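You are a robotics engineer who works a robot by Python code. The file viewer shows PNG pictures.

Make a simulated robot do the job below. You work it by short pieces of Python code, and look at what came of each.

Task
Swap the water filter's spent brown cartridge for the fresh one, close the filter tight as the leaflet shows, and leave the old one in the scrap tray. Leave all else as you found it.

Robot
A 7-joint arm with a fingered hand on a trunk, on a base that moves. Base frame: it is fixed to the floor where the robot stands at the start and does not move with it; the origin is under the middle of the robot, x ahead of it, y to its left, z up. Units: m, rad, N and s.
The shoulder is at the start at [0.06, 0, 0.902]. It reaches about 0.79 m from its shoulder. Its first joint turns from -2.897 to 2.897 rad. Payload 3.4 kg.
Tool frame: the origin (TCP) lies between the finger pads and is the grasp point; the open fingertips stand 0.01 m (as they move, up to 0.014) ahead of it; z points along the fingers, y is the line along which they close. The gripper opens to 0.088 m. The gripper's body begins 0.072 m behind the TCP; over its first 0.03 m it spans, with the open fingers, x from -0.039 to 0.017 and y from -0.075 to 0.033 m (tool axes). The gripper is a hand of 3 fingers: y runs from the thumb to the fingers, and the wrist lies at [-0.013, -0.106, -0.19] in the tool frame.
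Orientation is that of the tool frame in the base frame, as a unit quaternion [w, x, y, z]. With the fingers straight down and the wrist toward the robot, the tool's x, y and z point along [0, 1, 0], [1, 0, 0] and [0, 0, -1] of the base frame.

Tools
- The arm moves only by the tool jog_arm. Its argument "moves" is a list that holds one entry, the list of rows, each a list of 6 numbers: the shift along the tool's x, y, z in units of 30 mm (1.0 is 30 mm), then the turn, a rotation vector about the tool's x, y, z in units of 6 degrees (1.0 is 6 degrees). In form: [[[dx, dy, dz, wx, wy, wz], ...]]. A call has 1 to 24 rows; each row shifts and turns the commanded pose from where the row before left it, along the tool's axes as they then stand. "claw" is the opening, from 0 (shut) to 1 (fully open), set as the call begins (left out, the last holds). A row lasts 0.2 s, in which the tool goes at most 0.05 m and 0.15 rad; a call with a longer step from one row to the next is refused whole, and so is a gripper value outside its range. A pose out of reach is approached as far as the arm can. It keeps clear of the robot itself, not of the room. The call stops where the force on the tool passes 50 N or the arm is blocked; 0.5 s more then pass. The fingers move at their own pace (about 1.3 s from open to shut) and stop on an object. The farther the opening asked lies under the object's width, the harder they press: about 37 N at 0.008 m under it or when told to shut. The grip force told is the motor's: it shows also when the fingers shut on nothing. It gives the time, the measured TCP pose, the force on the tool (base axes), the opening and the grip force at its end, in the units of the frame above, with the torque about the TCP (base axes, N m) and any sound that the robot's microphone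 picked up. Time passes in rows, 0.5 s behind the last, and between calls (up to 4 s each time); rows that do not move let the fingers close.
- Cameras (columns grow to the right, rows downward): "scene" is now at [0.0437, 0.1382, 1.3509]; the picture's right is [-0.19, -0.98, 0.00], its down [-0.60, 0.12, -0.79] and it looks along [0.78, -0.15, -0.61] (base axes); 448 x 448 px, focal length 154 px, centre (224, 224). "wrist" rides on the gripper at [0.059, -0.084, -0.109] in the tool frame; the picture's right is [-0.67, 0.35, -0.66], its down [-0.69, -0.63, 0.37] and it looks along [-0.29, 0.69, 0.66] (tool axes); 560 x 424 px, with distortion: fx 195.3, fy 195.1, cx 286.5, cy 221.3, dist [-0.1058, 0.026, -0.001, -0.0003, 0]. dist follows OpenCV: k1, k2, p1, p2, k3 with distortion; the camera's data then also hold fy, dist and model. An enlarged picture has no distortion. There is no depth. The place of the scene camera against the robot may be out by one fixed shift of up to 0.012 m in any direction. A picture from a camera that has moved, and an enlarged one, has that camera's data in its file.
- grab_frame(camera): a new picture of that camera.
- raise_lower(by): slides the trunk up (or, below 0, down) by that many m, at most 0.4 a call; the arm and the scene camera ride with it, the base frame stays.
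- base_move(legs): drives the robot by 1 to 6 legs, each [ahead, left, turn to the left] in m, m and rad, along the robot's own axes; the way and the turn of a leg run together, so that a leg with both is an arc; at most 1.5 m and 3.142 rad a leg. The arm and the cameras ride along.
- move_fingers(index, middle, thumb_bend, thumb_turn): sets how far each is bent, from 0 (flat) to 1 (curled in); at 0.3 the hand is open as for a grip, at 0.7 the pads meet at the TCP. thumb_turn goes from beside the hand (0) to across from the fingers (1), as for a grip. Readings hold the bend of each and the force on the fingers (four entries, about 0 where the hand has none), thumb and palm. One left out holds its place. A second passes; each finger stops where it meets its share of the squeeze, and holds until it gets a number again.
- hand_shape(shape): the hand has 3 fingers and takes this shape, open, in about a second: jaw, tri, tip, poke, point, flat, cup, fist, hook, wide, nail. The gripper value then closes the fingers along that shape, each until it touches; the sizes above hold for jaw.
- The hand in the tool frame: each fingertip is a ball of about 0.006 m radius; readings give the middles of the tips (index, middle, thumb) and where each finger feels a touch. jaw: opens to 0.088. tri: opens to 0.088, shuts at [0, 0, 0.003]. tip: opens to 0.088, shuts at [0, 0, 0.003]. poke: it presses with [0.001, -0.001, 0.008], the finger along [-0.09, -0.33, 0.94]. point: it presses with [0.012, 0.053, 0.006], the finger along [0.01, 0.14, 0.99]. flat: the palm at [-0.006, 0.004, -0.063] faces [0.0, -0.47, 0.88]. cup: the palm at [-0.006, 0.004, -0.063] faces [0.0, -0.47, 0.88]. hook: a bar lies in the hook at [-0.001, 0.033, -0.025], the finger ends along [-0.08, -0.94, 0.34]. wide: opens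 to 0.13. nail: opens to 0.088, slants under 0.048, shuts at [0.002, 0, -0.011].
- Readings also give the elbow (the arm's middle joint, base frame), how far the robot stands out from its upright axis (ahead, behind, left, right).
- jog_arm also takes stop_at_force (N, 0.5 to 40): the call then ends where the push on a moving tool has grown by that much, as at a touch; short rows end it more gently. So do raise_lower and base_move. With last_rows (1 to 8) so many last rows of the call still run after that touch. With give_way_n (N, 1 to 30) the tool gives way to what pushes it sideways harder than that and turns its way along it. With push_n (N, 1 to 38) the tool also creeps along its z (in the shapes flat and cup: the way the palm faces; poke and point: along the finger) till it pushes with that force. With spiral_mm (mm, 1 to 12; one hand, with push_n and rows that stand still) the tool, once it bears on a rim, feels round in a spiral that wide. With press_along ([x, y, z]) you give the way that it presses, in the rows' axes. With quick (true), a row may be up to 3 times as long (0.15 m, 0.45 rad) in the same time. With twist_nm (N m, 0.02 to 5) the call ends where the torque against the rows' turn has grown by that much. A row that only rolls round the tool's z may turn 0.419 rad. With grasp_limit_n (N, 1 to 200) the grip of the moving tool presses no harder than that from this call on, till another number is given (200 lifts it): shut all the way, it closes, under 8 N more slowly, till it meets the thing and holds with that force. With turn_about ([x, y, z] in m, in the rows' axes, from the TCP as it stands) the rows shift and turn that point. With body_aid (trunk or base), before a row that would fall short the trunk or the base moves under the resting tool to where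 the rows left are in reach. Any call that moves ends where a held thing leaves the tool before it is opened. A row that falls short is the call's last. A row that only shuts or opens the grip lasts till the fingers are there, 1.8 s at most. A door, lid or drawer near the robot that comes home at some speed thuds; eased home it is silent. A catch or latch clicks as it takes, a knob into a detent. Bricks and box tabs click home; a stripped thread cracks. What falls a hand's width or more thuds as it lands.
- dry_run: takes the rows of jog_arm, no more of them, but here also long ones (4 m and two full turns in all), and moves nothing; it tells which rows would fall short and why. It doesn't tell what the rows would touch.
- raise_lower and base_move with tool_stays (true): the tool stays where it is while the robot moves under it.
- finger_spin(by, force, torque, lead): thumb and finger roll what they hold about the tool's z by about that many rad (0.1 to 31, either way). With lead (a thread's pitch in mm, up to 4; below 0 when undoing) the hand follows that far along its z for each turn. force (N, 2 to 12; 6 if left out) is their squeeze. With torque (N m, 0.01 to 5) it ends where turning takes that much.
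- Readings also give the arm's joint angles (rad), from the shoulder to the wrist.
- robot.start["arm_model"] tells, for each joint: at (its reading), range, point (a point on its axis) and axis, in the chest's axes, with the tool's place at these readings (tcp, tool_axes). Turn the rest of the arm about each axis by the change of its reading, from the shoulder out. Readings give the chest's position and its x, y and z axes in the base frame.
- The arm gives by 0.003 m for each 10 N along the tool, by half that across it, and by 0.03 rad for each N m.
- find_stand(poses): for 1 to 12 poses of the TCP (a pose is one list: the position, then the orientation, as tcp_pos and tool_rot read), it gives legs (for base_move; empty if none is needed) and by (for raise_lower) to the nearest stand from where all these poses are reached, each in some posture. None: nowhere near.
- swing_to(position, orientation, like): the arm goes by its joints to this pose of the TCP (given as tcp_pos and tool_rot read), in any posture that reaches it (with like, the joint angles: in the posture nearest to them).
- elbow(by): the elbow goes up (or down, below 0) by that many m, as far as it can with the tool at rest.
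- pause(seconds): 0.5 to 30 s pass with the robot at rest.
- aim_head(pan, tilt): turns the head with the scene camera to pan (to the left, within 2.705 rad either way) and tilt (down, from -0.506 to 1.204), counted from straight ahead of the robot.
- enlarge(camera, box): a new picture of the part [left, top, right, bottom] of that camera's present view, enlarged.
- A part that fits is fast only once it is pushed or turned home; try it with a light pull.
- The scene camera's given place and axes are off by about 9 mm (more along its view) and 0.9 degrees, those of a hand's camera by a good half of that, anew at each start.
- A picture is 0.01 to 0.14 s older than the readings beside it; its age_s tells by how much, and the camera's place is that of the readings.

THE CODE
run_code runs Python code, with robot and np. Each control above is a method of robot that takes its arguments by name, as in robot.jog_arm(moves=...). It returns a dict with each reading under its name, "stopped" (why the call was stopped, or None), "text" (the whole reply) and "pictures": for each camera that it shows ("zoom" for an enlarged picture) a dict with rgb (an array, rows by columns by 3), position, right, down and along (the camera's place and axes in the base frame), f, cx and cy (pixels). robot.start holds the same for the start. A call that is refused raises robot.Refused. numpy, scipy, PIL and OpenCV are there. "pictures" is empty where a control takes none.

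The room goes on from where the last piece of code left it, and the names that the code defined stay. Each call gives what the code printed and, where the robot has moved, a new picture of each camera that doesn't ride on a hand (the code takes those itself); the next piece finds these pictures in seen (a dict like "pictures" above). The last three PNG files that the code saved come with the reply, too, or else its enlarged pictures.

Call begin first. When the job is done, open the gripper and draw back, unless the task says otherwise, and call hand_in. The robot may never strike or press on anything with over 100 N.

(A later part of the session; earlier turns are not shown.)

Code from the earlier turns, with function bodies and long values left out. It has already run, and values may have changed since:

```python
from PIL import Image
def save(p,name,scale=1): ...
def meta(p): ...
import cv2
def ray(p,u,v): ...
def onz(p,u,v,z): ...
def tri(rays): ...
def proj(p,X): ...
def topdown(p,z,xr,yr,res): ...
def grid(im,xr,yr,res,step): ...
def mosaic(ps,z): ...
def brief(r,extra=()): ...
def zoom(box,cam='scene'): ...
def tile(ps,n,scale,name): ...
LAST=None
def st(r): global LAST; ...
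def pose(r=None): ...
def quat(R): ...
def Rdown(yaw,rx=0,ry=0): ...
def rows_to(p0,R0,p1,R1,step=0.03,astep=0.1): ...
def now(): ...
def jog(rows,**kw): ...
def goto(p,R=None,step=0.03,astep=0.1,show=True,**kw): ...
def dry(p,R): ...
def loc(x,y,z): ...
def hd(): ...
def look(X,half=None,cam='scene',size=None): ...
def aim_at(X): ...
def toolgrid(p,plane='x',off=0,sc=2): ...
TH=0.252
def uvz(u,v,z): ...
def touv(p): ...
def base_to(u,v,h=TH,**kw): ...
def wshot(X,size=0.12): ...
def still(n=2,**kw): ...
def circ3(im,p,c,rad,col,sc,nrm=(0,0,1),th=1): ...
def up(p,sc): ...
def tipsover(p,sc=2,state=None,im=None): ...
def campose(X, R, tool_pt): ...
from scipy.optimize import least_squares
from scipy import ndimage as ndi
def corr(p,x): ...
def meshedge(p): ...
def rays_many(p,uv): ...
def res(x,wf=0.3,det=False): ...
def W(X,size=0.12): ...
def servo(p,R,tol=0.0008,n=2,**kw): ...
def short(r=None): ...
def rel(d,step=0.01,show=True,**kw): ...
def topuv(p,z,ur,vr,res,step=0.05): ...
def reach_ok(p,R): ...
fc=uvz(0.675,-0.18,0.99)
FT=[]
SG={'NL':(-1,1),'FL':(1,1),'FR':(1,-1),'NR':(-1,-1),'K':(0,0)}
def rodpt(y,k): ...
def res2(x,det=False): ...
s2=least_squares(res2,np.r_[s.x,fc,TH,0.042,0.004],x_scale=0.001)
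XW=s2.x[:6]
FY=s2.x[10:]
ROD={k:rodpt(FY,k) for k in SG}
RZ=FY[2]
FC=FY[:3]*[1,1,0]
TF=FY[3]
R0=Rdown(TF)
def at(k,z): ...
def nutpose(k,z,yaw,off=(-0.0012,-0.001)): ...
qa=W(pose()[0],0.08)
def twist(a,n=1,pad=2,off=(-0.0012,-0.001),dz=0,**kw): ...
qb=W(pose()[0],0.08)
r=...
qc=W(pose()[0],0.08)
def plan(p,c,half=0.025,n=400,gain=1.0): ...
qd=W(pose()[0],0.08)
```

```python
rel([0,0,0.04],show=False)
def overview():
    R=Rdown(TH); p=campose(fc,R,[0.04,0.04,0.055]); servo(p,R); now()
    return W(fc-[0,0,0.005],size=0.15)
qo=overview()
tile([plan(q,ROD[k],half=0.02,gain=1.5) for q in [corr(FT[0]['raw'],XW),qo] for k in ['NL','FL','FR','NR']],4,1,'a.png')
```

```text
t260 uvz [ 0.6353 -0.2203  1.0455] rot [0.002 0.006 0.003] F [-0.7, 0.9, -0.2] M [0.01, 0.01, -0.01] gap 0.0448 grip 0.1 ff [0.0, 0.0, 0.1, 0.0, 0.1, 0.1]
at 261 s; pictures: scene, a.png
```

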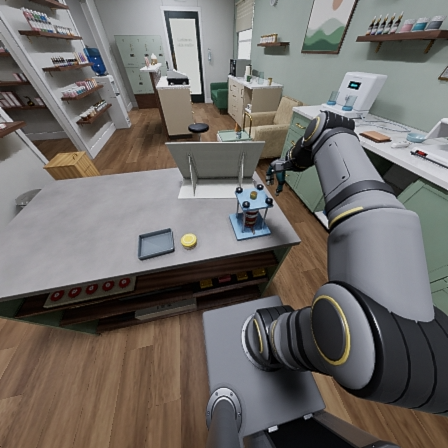

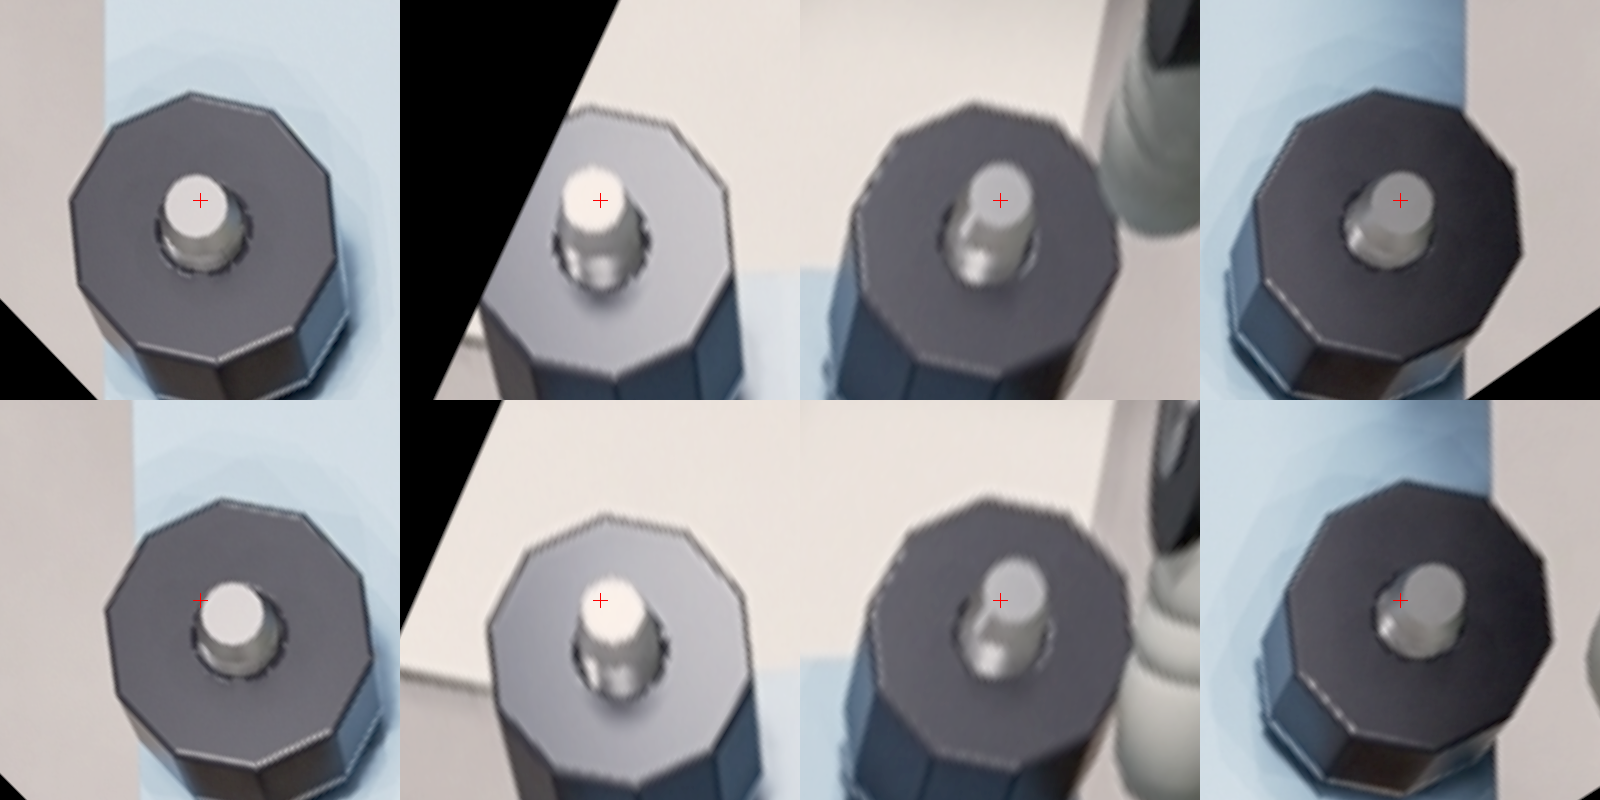

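```python
def setfilter(du=0,dv=0,da=0,dz=0):
    global FY,ROD,FC,TF,RZ
    FY=FY.copy(); FY[:3]+=uvz(du,dv,dz); FY[3]+=da
    ROD={k:rodpt(FY,k) for k in SG}; FC=FY[:3]*[1,1,0]; TF=FY[3]; RZ=FY[2]
    print('filter',touv(FY[:3]),TF)
setfilter(-0.0001,-0.0024,0.022)
p,R=nutpose('NL',1.03,0,off=(0,0)); servo(p,R)
st(robot.hand_shape(shape='tip')); still(4,claw=0.5,grasp_limit_n=200)
p,R=nutpose('NL',0.992,0,off=(0,0)); servo(p,R,step=0.005,stop_at_force=4)
qa=W(pose()[0],0.08)
r=st(robot.finger_spin(by=-0.9,force=12,torque=0.7)); short(r); print(r['fingertips'])
qb=W(pose()[0],0.08); tile([qa,qb],2,1.5,'a.png')
tile([plan(q,at('NL',0.9938),gain=1.8) for q in [qa,qb]],2,1.5,'b.png')
```

```text
filter [ 0.6777 -0.1772  0.9973] 0.2695073212924865
t263 uvz [ 0.6339 -0.1354  1.0294] rot [-0.     0.003 -0.025] F [0.7, 0.9, 0.3] M [0.0, 0.0, -0.01] gap 0.0448 grip 0.1 ff [0.1, 0.0, 0.1, 0.0, 0.0, 0.0]
t268 uvz [ 0.6351 -0.1357  0.9923] rot [ 0.002  0.003 -0.016] F [-0.5, 0.0, -0.3] M [0.0, 0.01, -0.02] gap 0.0435 grip 0.1 ff [0.1, 0.0, 0.0, 0.1, 0.0, 0.0]
t320 uvz [ 0.632  -0.1413  0.9935] rot [-0.005  0.004  0.309] F [-1.3, 0.9, 0.4] M [-0.03, -0.01, 0.04] gap 0.044 grip 0.0 ff [0.0, 0.0, 0.0, 0.1, 0.0, 0.1]
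   >> fingers rolled: -0.768
   >> strokes: 3
   >> stopped: it turns too hard, or the strokes slip, at about 0.35 N m
[[-0.0006, 0.0283, 0.0039], [-0.0087, -0.0031, -0.0404], [0.0001, -0.0285, 0.0034]]
at 320 s; pictures: scene, a.png, b.png
```

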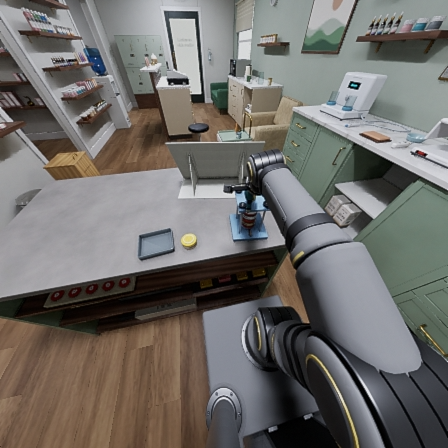

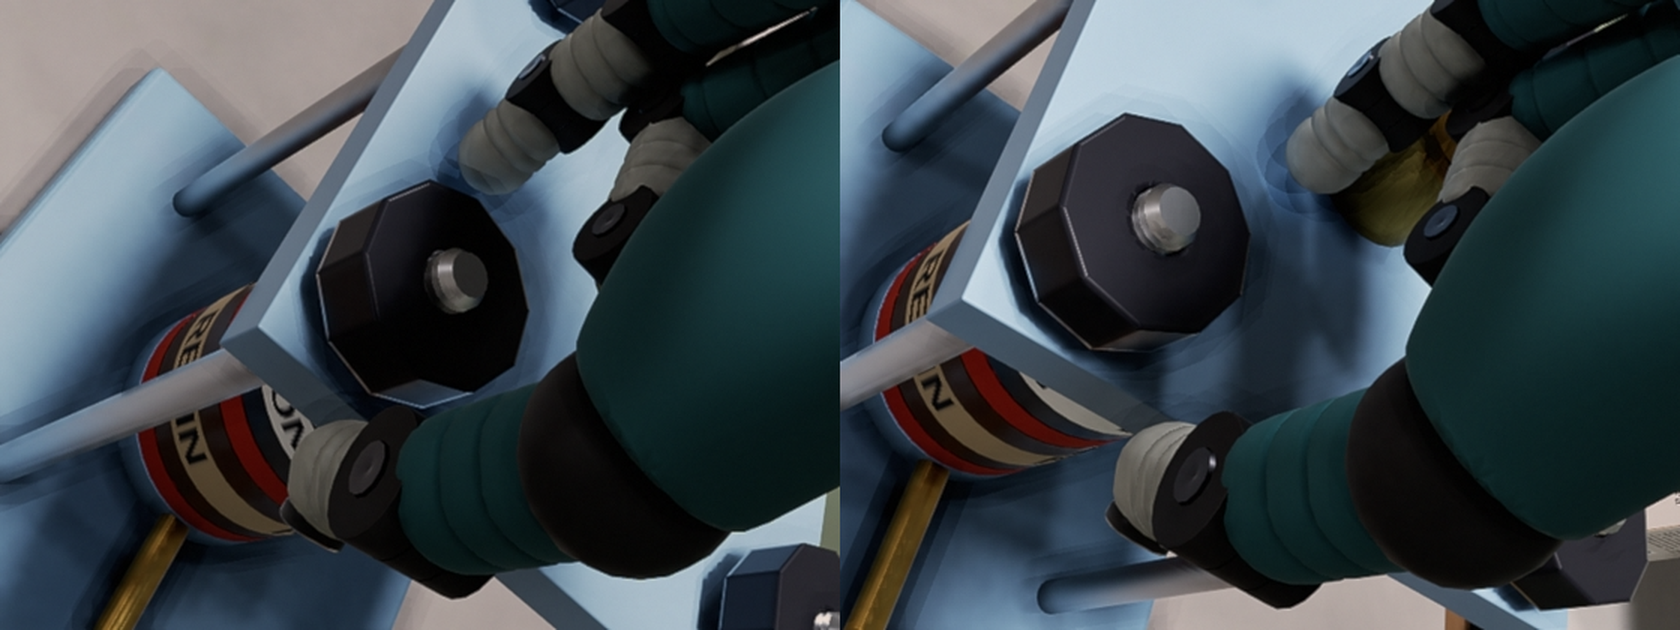

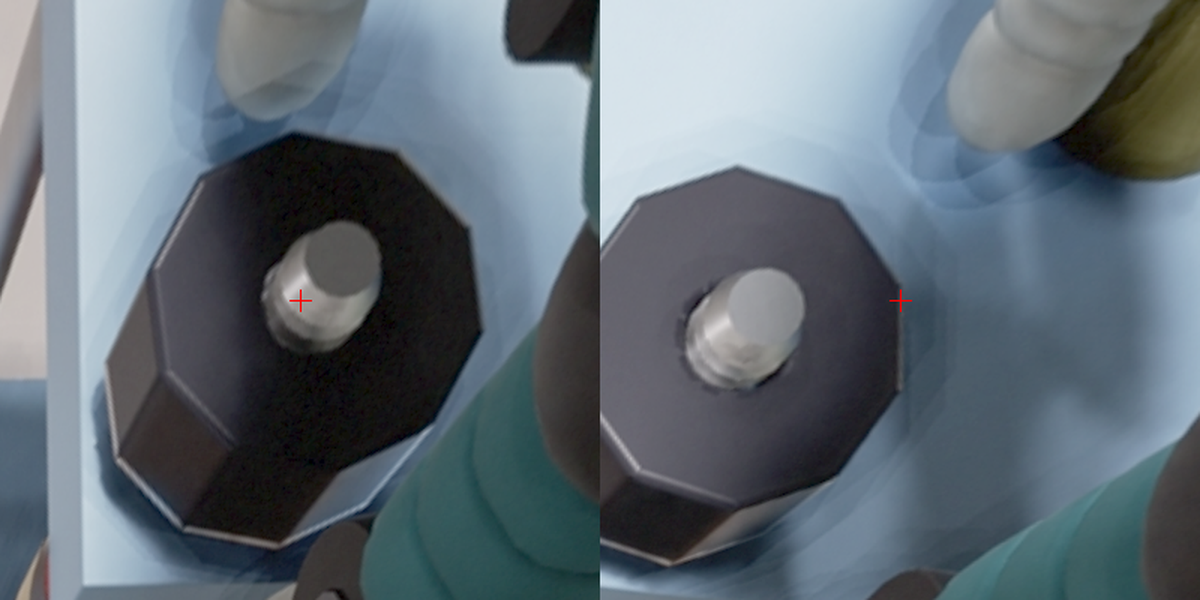

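```python
rel([0,0,0.045],show=False)
qo=overview()
im=plan(qo,FY[:3],half=0.075,n=1200,gain=1.3)['rgb']
for k in SG:
    d=touv(ROD[k]-FY[:3]*[1,1,0]); cv2.drawMarker(im,(int(600-d[1]*8000),int(600-d[0]*8000)),(255,0,0),cv2.MARKER_CROSS,14,1)
Image.fromarray(im).save('a.png')
```

```text
t324 uvz [ 0.635  -0.2201  1.0469] rot [-0.001 -0.002  0.004] F [0.0, 0.2, 0.4] M [0.01, 0.02, 0.0] gap 0.044 grip 0.0 ff [0.1, 0.0, 0.0, 0.0, 0.1, 0.0]
at 324 s; pictures: scene, a.png
```

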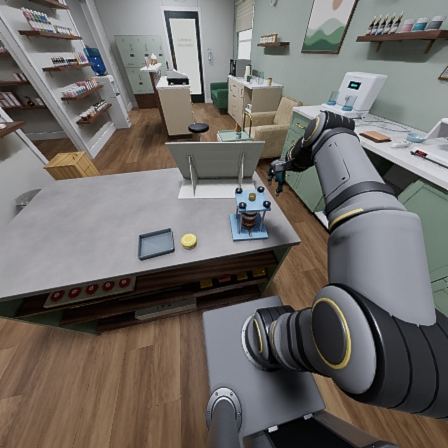

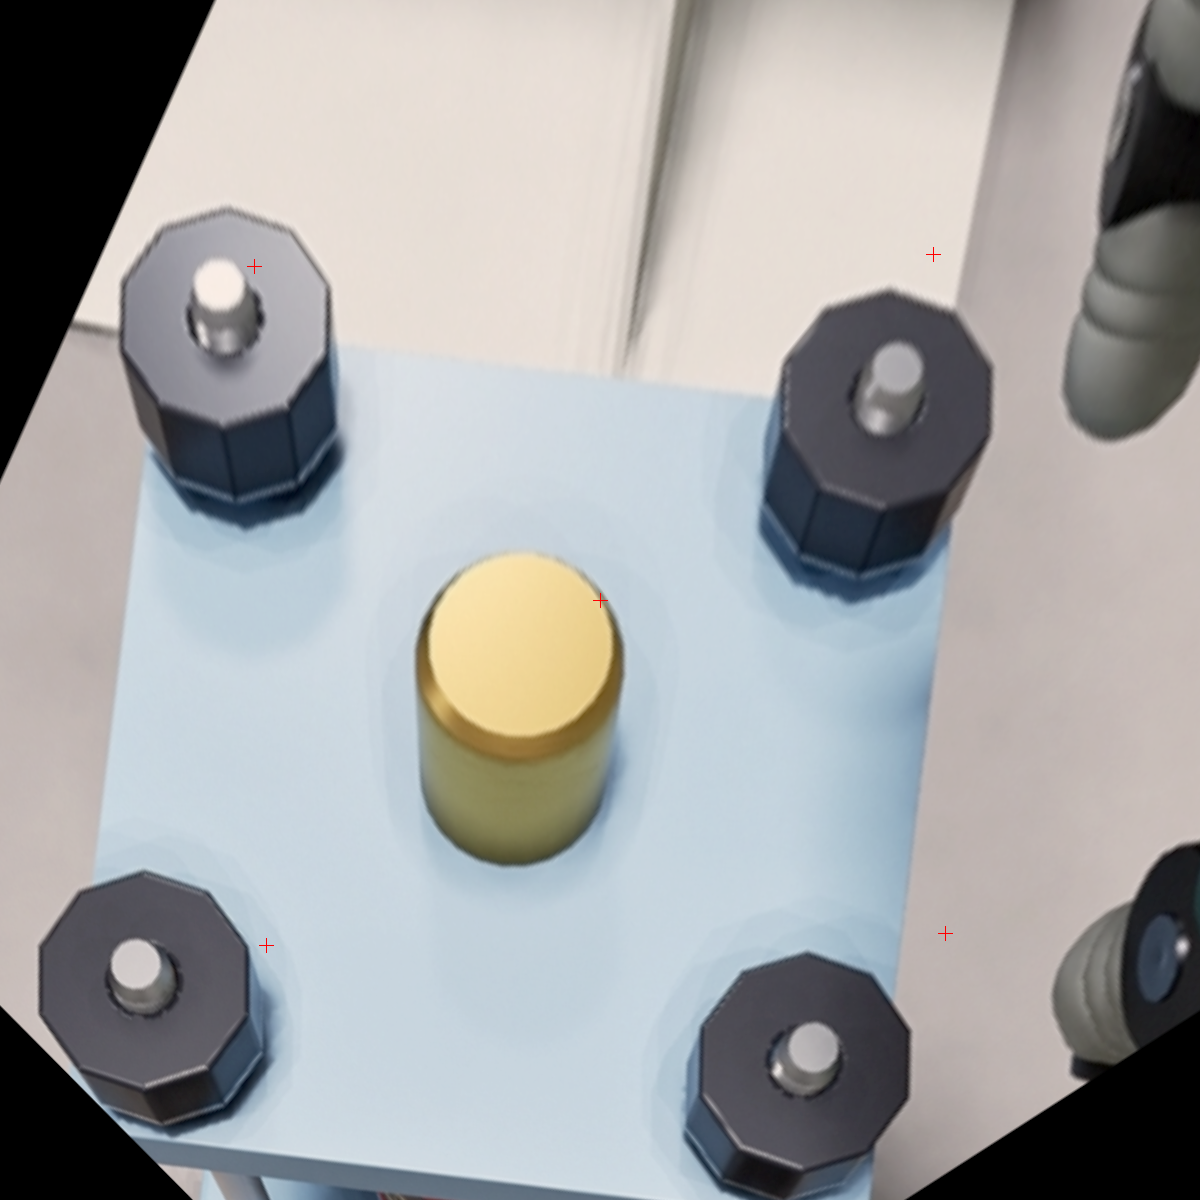

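```python
def fit_from_plan(px,half=0.075,n=1200):
    s_=2*half/n; c=FY[:3].copy()
    Pw={k:c+uvz((n/2-b)*s_,(n/2-a)*s_,0) for k,(a,b) in px.items()}
    f=least_squares(lambda y:np.concatenate([(rodpt(np.r_[y[0],y[1],FY[2],y[2],FY[4],FY[5]],k)-Pw[k])[:2] for k in Pw]),[FY[0],FY[1],FY[3]])
    d=touv(np.r_[f.x[:2]-FY[:2],0]); print('resid',np.abs(f.fun).max().round(4),'shift',d,f.x[2]-FY[3]); setfilter(d[0],d[1],f.x[2]-FY[3])
FY0=s2.x[10:].copy()
fit_from_plan({'NL':(136,963),'FL':(219,284),'FR':(898,366),'NR':(814,1047)})
def nutpose(k,z,yaw,off=(-0.0012,-0.001)):
    R=Rdown(TH+yaw); return at(k,z)-R.apply([off[0],off[1],0]),R
p,R=nutpose('NL',1.03,-0.4); servo(p,R)
st(robot.hand_shape(shape='jaw')); still(4,claw=0.5)
p,R=nutpose('NL',0.992,-0.4); servo(p,R,step=0.005,stop_at_force=4)
short(still(6,claw=0,grasp_limit_n=4)); short(still(4))
for i in range(4):
    r=jog([[0,0,-0.001/0.03,0,0,0]]+[[0]*6]*3); print(pose()[0][2],r['mean force'],r['finger forces'],r['touch'])
r=st(robot.pause(seconds=3)); print(pose()[0][2],r['mean force'],r['finger forces'],r['touch'])
short(still(4,claw=0.5))
```

```text
resid 0.0005 shift [-0.0081  0.0104  0.    ] -0.13946079678321452
filter [ 0.6696 -0.1668  0.9973] 0.13004652450927198
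t326 uvz [ 0.6341 -0.1184  1.0299] rot [0.001 0.002 0.398] F [-0.1, -0.7, 0.3] M [0.0, 0.02, -0.02] gap 0.044 grip 0.0 ff [0.0, 0.0, 0.1, 0.0, 0.1, 0.0]
t333 uvz [ 0.6337 -0.1187  0.9921] rot [-0.002  0.001  0.403] F [0.2, -0.5, 0.1] M [-0.02, 0.01, 0.03] gap 0.0435 grip 0.1 ff [0.0, 0.1, 0.0, 0.1, 0.0, 0.0]
t335 uvz [ 0.6339 -0.1185  0.992 ] rot [-0.002  0.001  0.403] F [-0.5, 0.8, -0.5] M [0.05, 0.0, -0.03] gap 0.0225 grip 3.3 ff [1.5, 1.1, 0.1, 0.0, 2.9, 0.0]
   >> mean force: [0.01, 0.22, 0.01]
   >> touch: [[0.0031, 0.013, 0.0026], [-0.0087, 0.0134, 0.0025], [-0.0015, -0.0136, 0.0033]]
t336 uvz [ 0.6339 -0.1185  0.992 ] rot [-0.002  0.001  0.403] F [-0.4, -0.1, 0.4] M [0.0, -0.01, 0.01] gap 0.0225 grip 3.0 ff [1.4, 1.2, 0.1, 0.1, 2.9, 0.1]
   >> mean force: [0.06, 0.82, 0.4]
   >> touch: [[0.0029, 0.0132, 0.0024], [-0.0074, 0.0123, 0.0038], [-0.0013, -0.0141, 0.0034]]
0.9924 [-0.26, 0.42, -1.51] [1.3, 0.9, 0.1, 0.0, 2.9, 0.1] [[0.0025, 0.014, 0.0029], [-0.008, 0.0136, 0.0031], [-0.0011, -0.0142, 0.0033]]
0.9929 [0.05, 1.62, -3.47] [2.4, 2.1, 0.0, 0.0, 4.3, 0.0] [[0.0022, 0.0127, 0.0026], [-0.0062, 0.0129, 0.003], [-0.0014, -0.0132, 0.0023]]
0.9934 [-1.1, 0.7, -4.91] [1.9, 1.7, 0.1, 0.0, 4.5, 0.0] [[0.0029, 0.0132, 0.003], [-0.0063, 0.0136, 0.0026], [-0.0008, -0.0139, 0.001]]
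0.9942 [0.2, 1.36, -6.23] [2.4, 2.1, 0.0, 0.0, 4.1, 0.1] [[0.0031, 0.0137, 0.0036], [-0.007, 0.0131, 0.0031], [-0.0011, -0.0142, 0.0015]]
0.9943 [0.58, 1.35, -5.5] [2.4, 2.0, 0.1, 0.0, 3.7, 0.2] [[0.0026, 0.013, 0.0022], [-0.0069, 0.0128, 0.003], [-0.0003, -0.014, 0.0034]]
t346 uvz [ 0.6327 -0.1178  0.994 ] rot [-0.002  0.001  0.403] F [0.7, 0.7, -0.1] M [0.0, 0.03, 0.0] gap 0.0421 grip 0.1 ff [0.1, 0.0, 0.0, 0.0, 0.1, 0.0]
   >> mean force: [0.37, 0.41, -0.48]
at 346 s; pictures: scene
```

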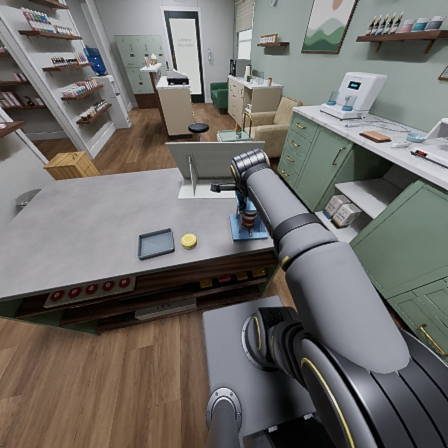

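```python
def yawnow(): return -(Rdown(TH).inv()*pose()[1]).as_rotvec()[2]
def tF_(r): return pose(r)[1].inv().apply(r.get('mean force') or r['ft_force'])
def crank(a,n,lim=0.8,gain=0.00025,pics=None,verbose=True,dz=0):
    log=[]
    for i in range(n):
        f=tF_(LAST); c=np.clip(f*gain,-0.001,0.001); c[np.abs(f)<1.0]=0
        rows=[[c[0]/0.03,c[1]/0.03,(c[2]+dz)/0.03,0,0,a/np.radians(6)]]+[[0]*6]*3
        r=st(robot.jog_arm(moves=[rows],turn_about=[-0.0012,-0.001,0]))
        if verbose: print('yaw %.3f'%yawnow(),'Mz',r['moment'][2],'Ft',tF_(r).round(1),'grip',r['finger_force'],r['finger forces'],(np.array([t if isinstance(t,list) else [np.nan]*3 for t in r.get('touch',[0,0,0])])*1000).round(0).tolist(),r['stopped'] or '',r.get('sound',''))
        log.append(r['moment'][2])
        if pics is not None: pics.append(W(pose()[0],0.07))
        if r['stopped'] or abs(r['moment'][2])>lim or np.linalg.norm(tF_(r))>9: break
    return log
p,R=nutpose('NL',0.992,-0.5); servo(p,R,step=0.005,stop_at_force=4)
short(still(6,claw=0,grasp_limit_n=10)); short(still(6,claw=0,grasp_limit_n=25)); short(still(4))
pics=[W(pose()[0],0.07)]
crank(-0.05,11,pics=pics)
tile([plan(q,at('NL',0.9938),half=0.03,gain=1.8) for q in (pics+pics[-1:]*12)[:12]],4,1,'a.png')
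```

```text
t348 uvz [ 0.6341 -0.12    0.9926] rot [0.003 0.    0.503] F [0.9, -0.5, -0.8] M [0.02, 0.0, 0.02] gap 0.0422 grip 0.1 ff [0.1, 0.1, 0.0, 0.0, 0.0, 0.1]
t350 uvz [ 0.6344 -0.1199  0.9924] rot [0.003 0.    0.503] F [0.7, 0.7, -0.4] M [0.02, -0.01, -0.01] gap 0.0207 grip 7.3 ff [4.5, 2.7, 0.1, 0.1, 7.1, 0.0]
   >> mean force: [0.37, 0.42, 0.38]
   >> touch: [[0.004, 0.0115, 0.0029], [-0.0087, 0.0119, 0.0025], [-0.0012, -0.0133, 0.0031]]
t351 uvz [ 0.6345 -0.1197  0.9924] rot [0.003 0.    0.503] F [0.5, 1.8, -1.3] M [-0.01, 0.01, -0.03] gap 0.0188 grip 17.9 ff [10.2, 6.1, 0.1, 0.0, 15.2, 0.0]
   >> mean force: [0.51, 1.14, -0.08]
   >> touch: [[0.0036, 0.0122, 0.003], [-0.0081, 0.0126, 0.0031], [-0.0005, -0.0136, 0.0035]]
t352 uvz [ 0.6345 -0.1197  0.9924] rot [0.003 0.    0.503] F [1.1, 0.7, 0.0] M [0.02, 0.0, -0.02] gap 0.0188 grip 16.9 ff [10.3, 6.2, 0.0, 0.1, 15.2, 0.0]
   >> mean force: [0.87, 1.47, -0.01]
   >> touch: [[0.0042, 0.0122, 0.003], [-0.0079, 0.0123, 0.0029], [-0.0018, -0.0132, 0.0033]]
yaw -0.452 Mz 0.0 Ft [ 2.3 -1.2 -0.1] grip 25.0 [15.5, 10.3, 0.1, 0.0, 23.6, 0.0] [[2.0, 12.0, 3.0], [-8.0, 12.0, 4.0], [0.0, -14.0, 3.0]]  
yaw -0.399 Mz -0.11 Ft [ 1.8 -0.9 -0.4] grip 24.4 [12.2, 11.1, 0.0, 0.1, 24.1, 0.0] [[5.0, 10.0, 3.0], [-9.0, 12.0, 4.0], [0.0, -13.0, 2.0]]  
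yaw -0.357 Mz -0.15 Ft [ 2.1 -1.7 -0.2] grip 25.1 [13.6, 11.9, 0.0, 0.0, 24.5, 0.0] [[3.0, 10.0, 4.0], [-9.0, 12.0, 4.0], [-0.0, -14.0, 3.0]]  
yaw -0.309 Mz -0.2 Ft [ 0.2  1.3 -0.1] grip 25.1 [12.6, 14.2, 0.0, 0.0, 23.2, 0.0] [[4.0, 10.0, 2.0], [-9.0, 13.0, 3.0], [1.0, -13.0, 2.0]]  
yaw -0.259 Mz -0.28 Ft [ 1.  -0.3 -0.3] grip 25.1 [11.9, 13.5, 0.0, 0.0, 25.3, 0.0] [[4.0, 10.0, 3.0], [-8.0, 12.0, 3.0], [3.0, -15.0, 2.0]]  
yaw -0.207 Mz -0.15 Ft [ 4.1 -0.7 -0.1] grip 25.3 [9.0, 9.7, 0.1, 0.1, 23.7, 0.0] [[3.0, 9.0, 2.0], [-9.0, 12.0, 3.0], [0.0, -14.0, 1.0]]  
yaw -0.156 Mz -0.17 Ft [ 7.  -1.6  0.2] grip 25.1 [7.5, 11.3, 0.1, 0.0, 22.7, 0.1] [[3.0, 6.0, 2.0], [-7.0, 12.0, 3.0], [-2.0, -13.0, 2.0]]  
yaw -0.105 Mz -0.21 Ft [6.6 0.3 0.3] grip 25.2 [7.7, 12.9, 0.0, 0.0, 22.9, 0.0] [[2.0, 6.0, 2.0], [-7.0, 13.0, 2.0], [-0.0, -12.0, 2.0]]  
yaw -0.049 Mz -0.03 Ft [ 9.3 -1.7 -0.2] grip 25.8 [6.4, 10.7, 0.1, 0.0, 19.0, 0.0] [[1.0, 5.0, 2.0], [-9.0, 12.0, 3.0], [-3.0, -11.0, 2.0]]
at 361 s; pictures: scene, a.png
```

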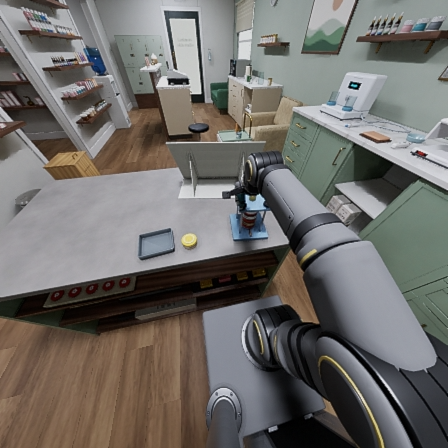

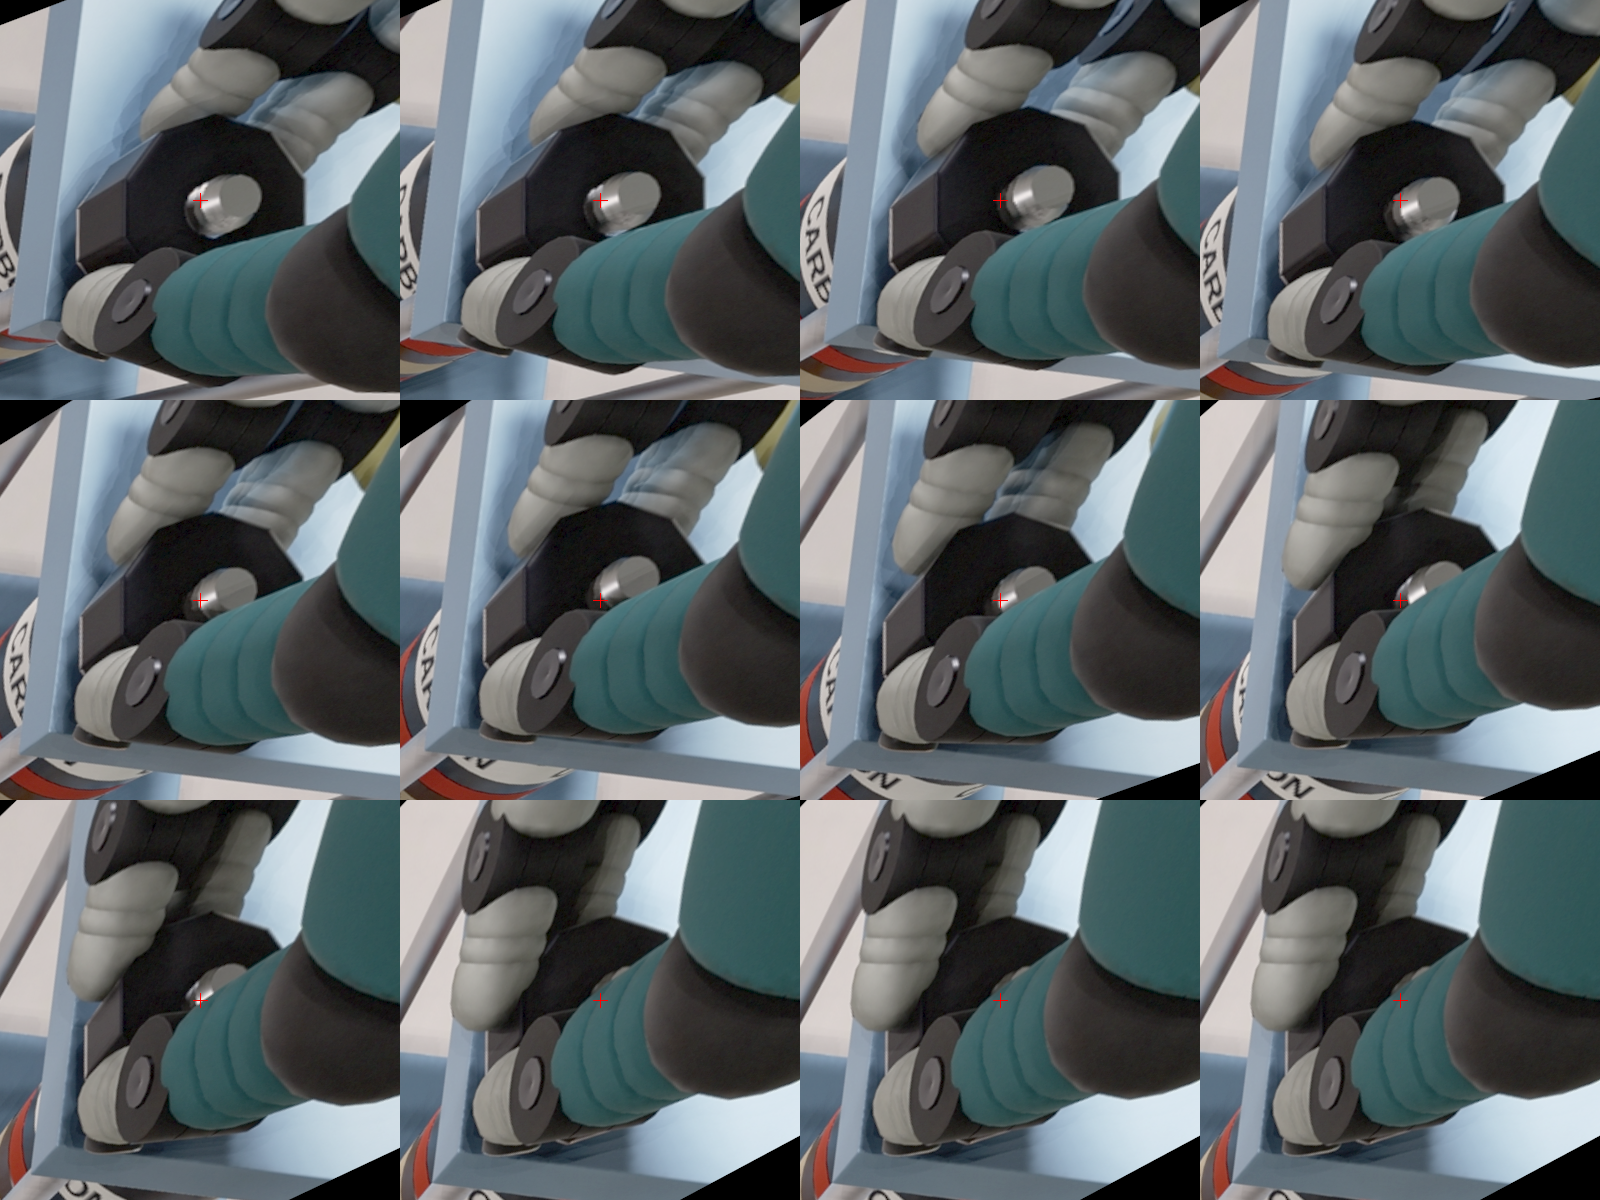

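```python
short(still(5,claw=0.55))
rel([0,0,0.045],show=False)
def tipfind(q,k,half=0.014,n=280):
    # match the rod tip: a disc of radius 3.1 mm with an edge all round, in the plan view at the tip's height
    cu=touv(ROD[k]); im=topuv(q,cu[2],(cu[0]-half,cu[0]+half),(cu[1]-half,cu[1]+half),2*half/n,step=None)[:n,:n]
    g=ndi.gaussian_filter(np.log(im.astype(float).mean(-1)+15),1.5); gy,gx=np.gradient(g)
    s_=2*half/n; rr=0.0031/s_; sc=np.zeros_like(g)
    for t in np.linspace(0,2*np.pi,48,endpoint=False):
        d=gx*np.cos(t)+gy*np.sin(t); d=np.sqrt(np.clip(np.abs(d),0,0.08))*np.where(d<0,1,0.5)
        sc+=ndi.shift(d,(-rr*np.sin(t),-rr*np.cos(t)),order=1)
    b,a=np.unravel_index(sc.argmax(),sc.shape)
    im=np.ascontiguousarray(im); cv2.circle(im,(int(a),int(b)),int(rr),(255,0,0),1)
    return ROD[k]+uvz((n/2-b)*s_,(n/2-a)*s_,0),im
def remeasure(name='c.png'):
    global qo
    R=Rdown(TH); p=campose(FY[:3]-[0,0,0.007],R,[0.04,0.04,0.055]); goto(p,R,show=False); now()
    qo=W(FY[:3]-[0,0,0.01],size=0.16)
    F={k:tipfind(qo,k) for k in ['NL','FL','FR','NR']}
    f=least_squares(lambda y:np.concatenate([(rodpt(np.r_[y[0],y[1],FY[2],y[2],FY[4],FY[5]],k)-F[k][0])[:2] for k in F])*1000,[FY[0],FY[1],FY[3]],loss='soft_l1',f_scale=0.4)
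    d=touv(np.r_[f.x[:2]-FY[:2],0]); print('resid mm',np.abs(f.fun).max().round(2),'shift',d,round(f.x[2]-FY[3],3)); setfilter(d[0],d[1],f.x[2]-FY[3])
    print('from start',touv(FY[:3]-FY0[:3]),np.degrees(FY[3]-FY0[3]).round(1))
    a=np.hstack([F[k][1] for k in F]); b=np.hstack([plan(qo,ROD[k]-[0,0,0.0035],half=0.018,n=280,gain=1.5)['rgb'] for k in F])
    Image.fromarray(np.vstack([a,b])).save(name)
remeasure()
```

```text
t365 uvz [ 0.6336 -0.1077  0.9932] rot [-0.004 -0.005  0.052] F [0.0, -0.4, -0.3] M [0.01, 0.02, 0.01] gap 0.049 grip 0.2 ff [0.0, 0.0, 0.0, 0.0, 0.0, 0.1]
   >> mean force: [-0.7, 0.68, -0.25]
resid mm 4.5 shift [-0.0007 -0.0005  0.    ] 0.001
filter [ 0.6689 -0.1673  0.9973] 0.13125861432102162
from start [-0.009   0.0075  0.    ] -6.7
at 368 s; pictures: scene, c.png
```

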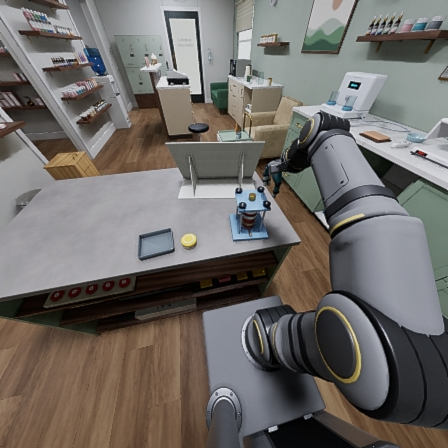

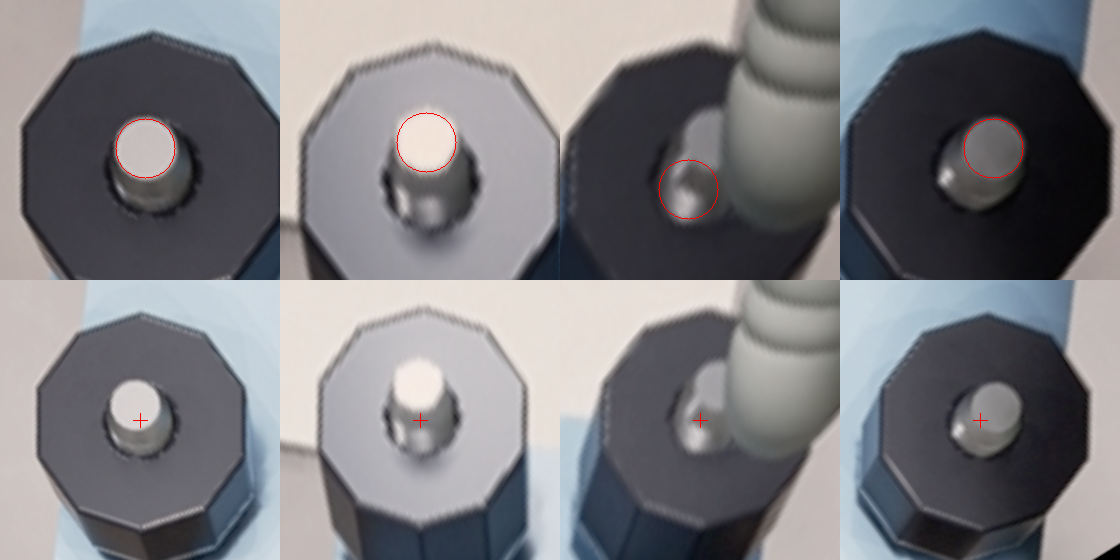

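```python
def remeasure(name='c.png',tp=(0.052,0.04,0.055)):
    global qo
    R=Rdown(TH); p=campose(FY[:3]-[0,0,0.007],R,tp); goto(p,R,show=False); now()
    qo=W(FY[:3]-[0,0,0.01],size=0.17)
    F={k:tipfind(qo,k) for k in ['NL','FL','FR','NR']}
    f=least_squares(lambda y:np.concatenate([(rodpt(np.r_[y[0],y[1],FY[2],y[2],FY[4],FY[5]],k)-F[k][0])[:2] for k in F])*1000,[FY[0],FY[1],FY[3]],loss='cauchy',f_scale=1.0,x_scale=[0.001,0.001,0.02])
    d=touv(np.r_[f.x[:2]-FY[:2],0]); print('resid mm',np.abs(f.fun).max().round(2),'shift',d,round(f.x[2]-FY[3],3)); setfilter(d[0],d[1],f.x[2]-FY[3])
    print('from start',touv(FY[:3]-FY0[:3]),np.degrees(FY[3]-FY0[3]).round(1))
    a=np.hstack([F[k][1] for k in F]); b=np.hstack([plan(qo,ROD[k]-[0,0,0.0035],half=0.018,n=280,gain=1.5)['rgb'] for k in F])
    Image.fromarray(np.vstack([a,b])).save(name)
p,R=nutpose('NL',1.025,-0.4); servo(p,R)
p,R=nutpose('NL',0.992,-0.4); servo(p,R,step=0.005,stop_at_force=4)
short(still(6,claw=0,grasp_limit_n=10)); short(still(10,claw=0,grasp_limit_n=200)); short(still(4))
pics=[W(pose()[0],0.07)]
r=twist(-0.44,n=3,pad=0,twist_nm=0.9); short(r)
pics.append(W(pose()[0],0.07))
short(still(5,claw=0.55))
pics.append(W(pose()[0],0.07))
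tile([plan(q,at('NL',0.9938),half=0.03,gain=1.8) for q in pics],3,1.3,'a.png')
```

```text
t371 uvz [ 0.634  -0.1185  1.0242] rot [ 0.008 -0.006  0.405] F [0.2, -0.5, 0.0] M [0.0, 0.0, -0.06] gap 0.049 grip 0.1 ff [0.0, 0.0, 0.1, 0.0, 0.1, 0.0]
t374 uvz [ 0.6339 -0.1192  0.9911] rot [0.004 0.002 0.402] F [-0.1, -1.2, 0.0] M [0.0, 0.0, -0.02] gap 0.049 grip 0.1 ff [0.0, 0.1, 0.0, 0.1, 0.0, 0.0]
t377 uvz [ 0.6336 -0.1187  0.991 ] rot [0.004 0.002 0.402] F [0.3, 0.9, 1.2] M [-0.04, 0.0, 0.0] gap 0.0185 grip 6.3 ff [4.1, 2.7, 0.0, 0.0, 7.4, 0.1]
   >> mean force: [-0.05, 0.57, 0.23]
   >> touch: [[0.0034, 0.0111, 0.0049], [-0.0076, 0.0109, 0.0028], [-0.0005, -0.0151, 0.0025]]
t379 uvz [ 0.6328 -0.1187  0.9913] rot [0.004 0.002 0.405] F [-0.7, 2.5, -0.4] M [0.0, -0.02, -0.12] gap 0.0139 grip 37.3 ff [20.8, 17.0, 0.0, 0.1, 34.7, 0.0]
   >> mean force: [-0.37, 2.99, -0.18]
   >> touch: [[0.0052, 0.0096, 0.0032], [-0.0068, 0.0123, 0.0027], [0.0014, -0.0146, 0.0025]]
t380 uvz [ 0.6328 -0.1187  0.9913] rot [0.004 0.002 0.405] F [-0.7, 2.4, 0.2] M [0.03, -0.01, -0.08] gap 0.0139 grip 37.1 ff [20.9, 16.9, 0.1, 0.0, 34.6, 0.0]
   >> mean force: [-0.68, 2.95, 0.1]
   >> touch: [[0.0052, 0.0097, 0.0027], [-0.0066, 0.0117, 0.0038], [0.001, -0.0141, 0.0023]]
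t381 uvz [ 0.6356 -0.1184  0.9917] rot [ 0.001 -0.006 -0.039] F [1.6, 3.3, 0.5] M [-0.04, -0.06, -0.1] gap 0.0134 grip 37.1 ff [21.4, 14.5, 0.0, 0.0, 33.5, 0.0]
   >> touch: [[0.0031, 0.01, 0.0029], [-0.0077, 0.0102, 0.0024], [0.0073, -0.0119, 0.0014]]
t383 uvz [ 0.6337 -0.1198  0.9917] rot [ 0.006 -0.002 -0.042] F [0.1, -0.1, -0.7] M [0.0, -0.01, 0.0] gap 0.0475 grip 0.1 ff [0.0, 0.0, 0.0, 0.1, 0.0, 0.1]
   >> mean force: [0.52, 0.7, -0.5]
at 383 s; pictures: scene, a.png
```

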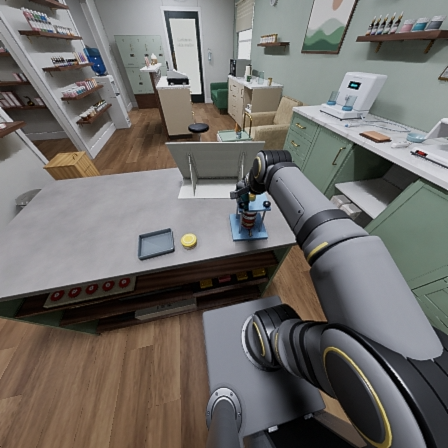

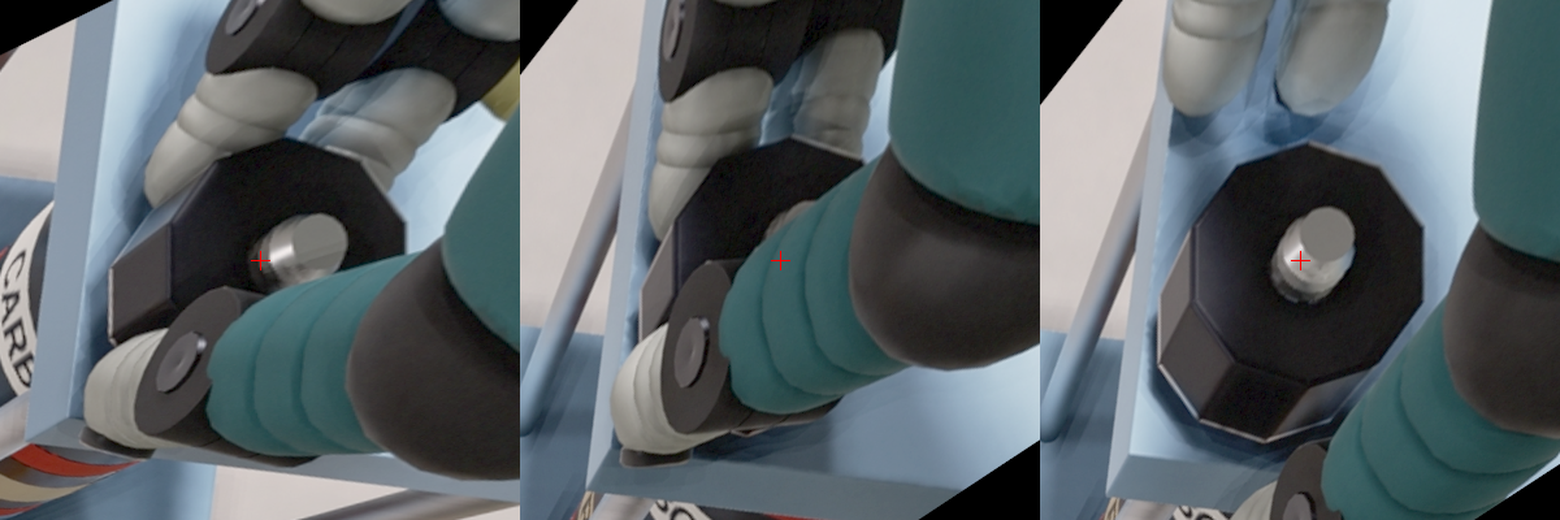

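```python
rel([0,0,0.03],show=False)
st(robot.hand_shape(shape='tip')); still(4,claw=0.5)
pics=[]
for k in ['FR','FL','NR']:
    p,R=nutpose(k,1.025,0,off=(0,-0.0005)); servo(p,R)
    p,R=nutpose(k,0.992,0,off=(0,-0.0005)); r=servo(p,R,step=0.005,stop_at_force=4)
    if r['stopped']: break
    pics.append(plan(W(pose()[0],0.07),at(k,0.9938),gain=1.8))
    r=st(robot.finger_spin(by=-0.95,force=12)); short(r)
    still(3,claw=0.5)
    pics.append(plan(W(pose()[0],0.07),at(k,0.9938),gain=1.8))
    rel([0,0,0.033],show=False)
tile(pics[0::2]+pics[1::2],3,1,'a.png')
```

```text
t390 uvz [ 0.7034 -0.2151  1.0253] rot [ 0.001  0.004 -0.002] F [-0.2, -0.3, 0.2] M [-0.01, 0.04, -0.01] gap 0.0438 grip 0.0 ff [0.0, 0.1, 0.1, 0.0, 0.0, 0.0]
t392 uvz [ 0.7068 -0.2149  0.9925] rot [ 0.003 -0.002 -0.002] F [-0.5, -0.6, -0.5] M [-0.01, 0.0, 0.01] gap 0.0438 grip 0.0 ff [0.0, 0.0, 0.2, 0.0, 0.1, 0.0]
t400 uvz [ 0.7067 -0.2149  0.9925] rot [ 0.003 -0.002  0.001] F [0.3, -0.1, 0.0] M [0.02, -0.03, 0.01] gap 0.0323 grip 0.0 ff [0.0, 0.0, 0.0, 0.2, 0.0, 0.0]
   >> mean force: [-0.09, -1.02, 0.01]
   >> fingers rolled: -0.611
   >> strokes: 2
   >> stopped: it turns too hard, or the strokes slip, at about 0.22 N m
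t405 uvz [ 0.7171 -0.1306  1.025 ] rot [-0.004 -0.002  0.001] F [1.2, -0.3, 0.2] M [0.0, 0.04, -0.02] gap 0.0424 grip 0.1 ff [0.1, 0.0, 0.0, 0.1, 0.1, 0.0]
t407 uvz [ 0.7166 -0.1299  0.9919] rot [ 0.004 -0.001 -0.002] F [-0.7, -0.1, -0.3] M [0.01, 0.02, 0.01] gap 0.0424 grip 0.1 ff [0.1, 0.0, 0.1, 0.0, 0.1, 0.0]
t414 uvz [ 0.7164 -0.1295  0.9918] rot [ 0.004 -0.001 -0.002] F [0.1, -1.0, 0.2] M [-0.01, 0.02, -0.03] gap 0.0337 grip 0.1 ff [0.0, 0.1, 0.0, 0.0, 0.0, 0.0]
   >> mean force: [-0.14, 0.42, -0.11]
   >> fingers rolled: -0.593
   >> strokes: 2
   >> stopped: it turns too hard, or the strokes slip, at about 0.17 N m
t418 uvz [ 0.6216 -0.2044  1.0248] rot [-0.006  0.002 -0.002] F [-0.2, 0.3, -0.9] M [0.02, -0.03, 0.01] gap 0.0429 grip 0.0 ff [0.0, 0.1, 0.0, 0.0, 0.0, 0.0]
t422 uvz [ 0.6224 -0.2031  0.9934] rot [-0.006 -0.001 -0.002] F [0.2, -0.8, 0.2] M [-0.03, 0.05, -0.01] gap 0.0429 grip 0.1 ff [0.0, 0.1, 0.0, 0.0, 0.1, 0.0]
t429 uvz [ 0.622  -0.2033  0.9933] rot [-0.006 -0.001 -0.002] F [-1.0, -0.3, 0.4] M [-0.01, -0.02, -0.01] gap 0.0331 grip 0.0 ff [0.1, 0.0, 0.0, 0.0, 0.1, 0.0]
   >> mean force: [-0.22, 0.72, -0.02]
   >> fingers rolled: -0.471
   >> strokes: 2
   >> stopped: it turns too hard, or the strokes slip, at about 0.21 N m
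at 432 s; pictures: scene, a.png
```

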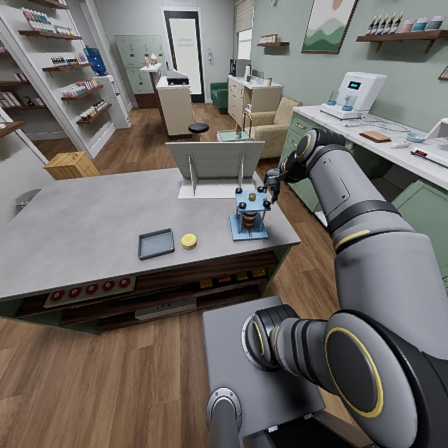

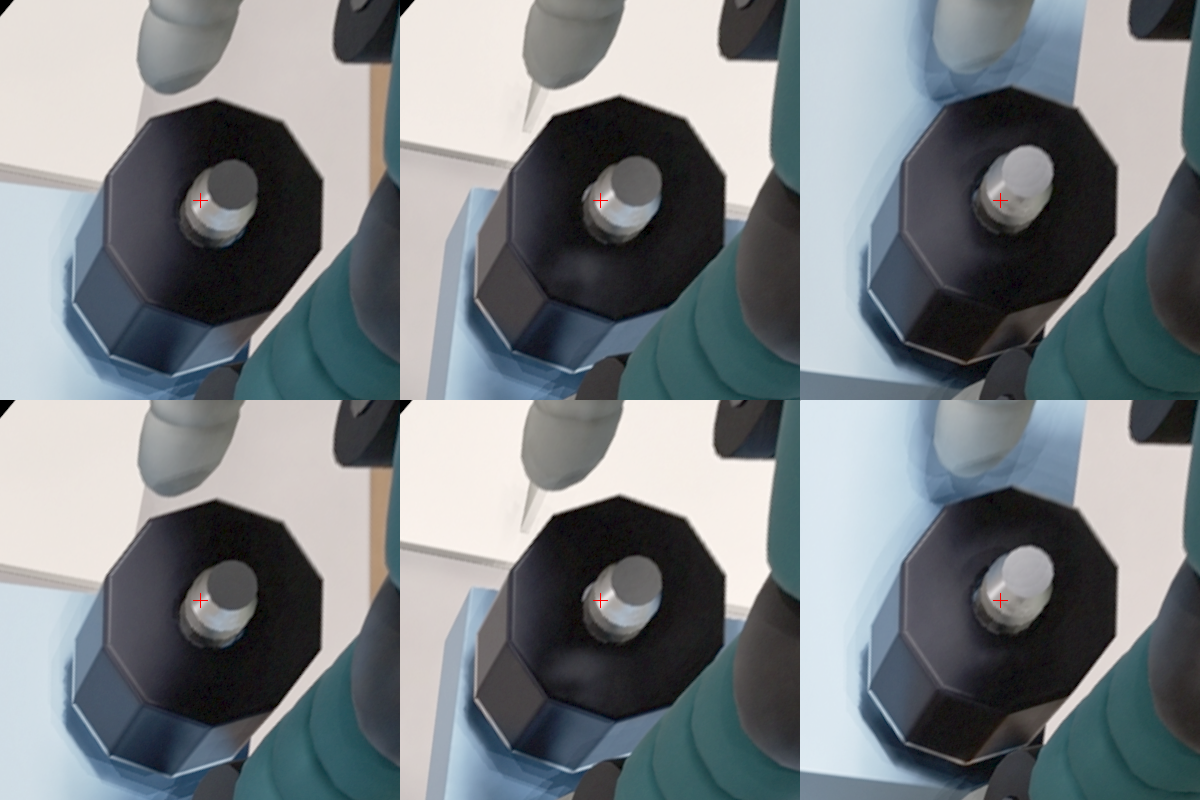

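```python
setfilter(-0.0008,-0.0015,0)
st(robot.hand_shape(shape='jaw'))
r=still(5,claw=0.27); print(r['bend'],r['fingertips'])
r=st(robot.move_fingers(thumb_turn=1.0)); print(r['bend'],r['fingertips'])
r=st(robot.move_fingers(thumb_turn=0.8)); print(r['bend'],r['fingertips'])
r=st(robot.move_fingers(thumb_turn=1.0)); print(r['bend'],r['fingertips'])
for shp in ['tri','wide','nail','tip']:
    p,R=nutpose('NR',1.04,0); goto(p,R,show=False)
    st(robot.hand_shape(shape=shp)); r=still(6,claw=0.25 if shp!='wide' else 0.17); print(shp,r['bend'],r['fingertips'],r['finger_gap'])
st(robot.hand_shape(shape='jaw')); still(4,claw=0.5);
```

```text
filter [ 0.6681 -0.1688  0.9973] 0.13125861432102162
[0.6, 0.59, 0.6, 1.0] [[0.0045, 0.018, 0.0032], [-0.0092, 0.0172, 0.0043], [-0.0005, -0.0194, 0.0024]]
[0.6, 0.59, 0.6, 1.0] [[0.0045, 0.018, 0.0032], [-0.0092, 0.0172, 0.0043], [-0.0005, -0.0194, 0.0024]]
[0.6, 0.59, 0.58, 0.84] [[0.0045, 0.018, 0.0032], [-0.0092, 0.0172, 0.0043], [0.0223, -0.0195, 0.0]]
[0.6, 0.59, 0.59, 1.0] [[0.0045, 0.018, 0.0032], [-0.0092, 0.0172, 0.0043], [0.0001, -0.0174, 0.003]]
tri [0.6, 0.6, 0.61, 1.0] [[0.0072, 0.0176, 0.0046], [-0.0082, 0.0162, 0.0031], [-0.0003, -0.0184, 0.0031]] 0.0211
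wide [0.6, 0.6, 0.62, 1.0] [[0.0054, 0.0164, 0.0031], [-0.009, 0.0173, 0.0033], [-0.0001, -0.0176, 0.0027]] 0.02
nail [0.71, 0.93, 0.5, 1.0] [[0.002, 0.0174, -0.0102], [-0.0067, -0.0032, -0.0393], [0.0011, -0.0178, -0.0105]] 0.0218
tip [0.6, 0.93, 0.6, 1.0] [[0.0001, 0.0162, 0.0026], [-0.0074, -0.0028, -0.0395], [0.0, -0.0182, 0.0021]] 0.0221
at 458 s; pictures: scene
```

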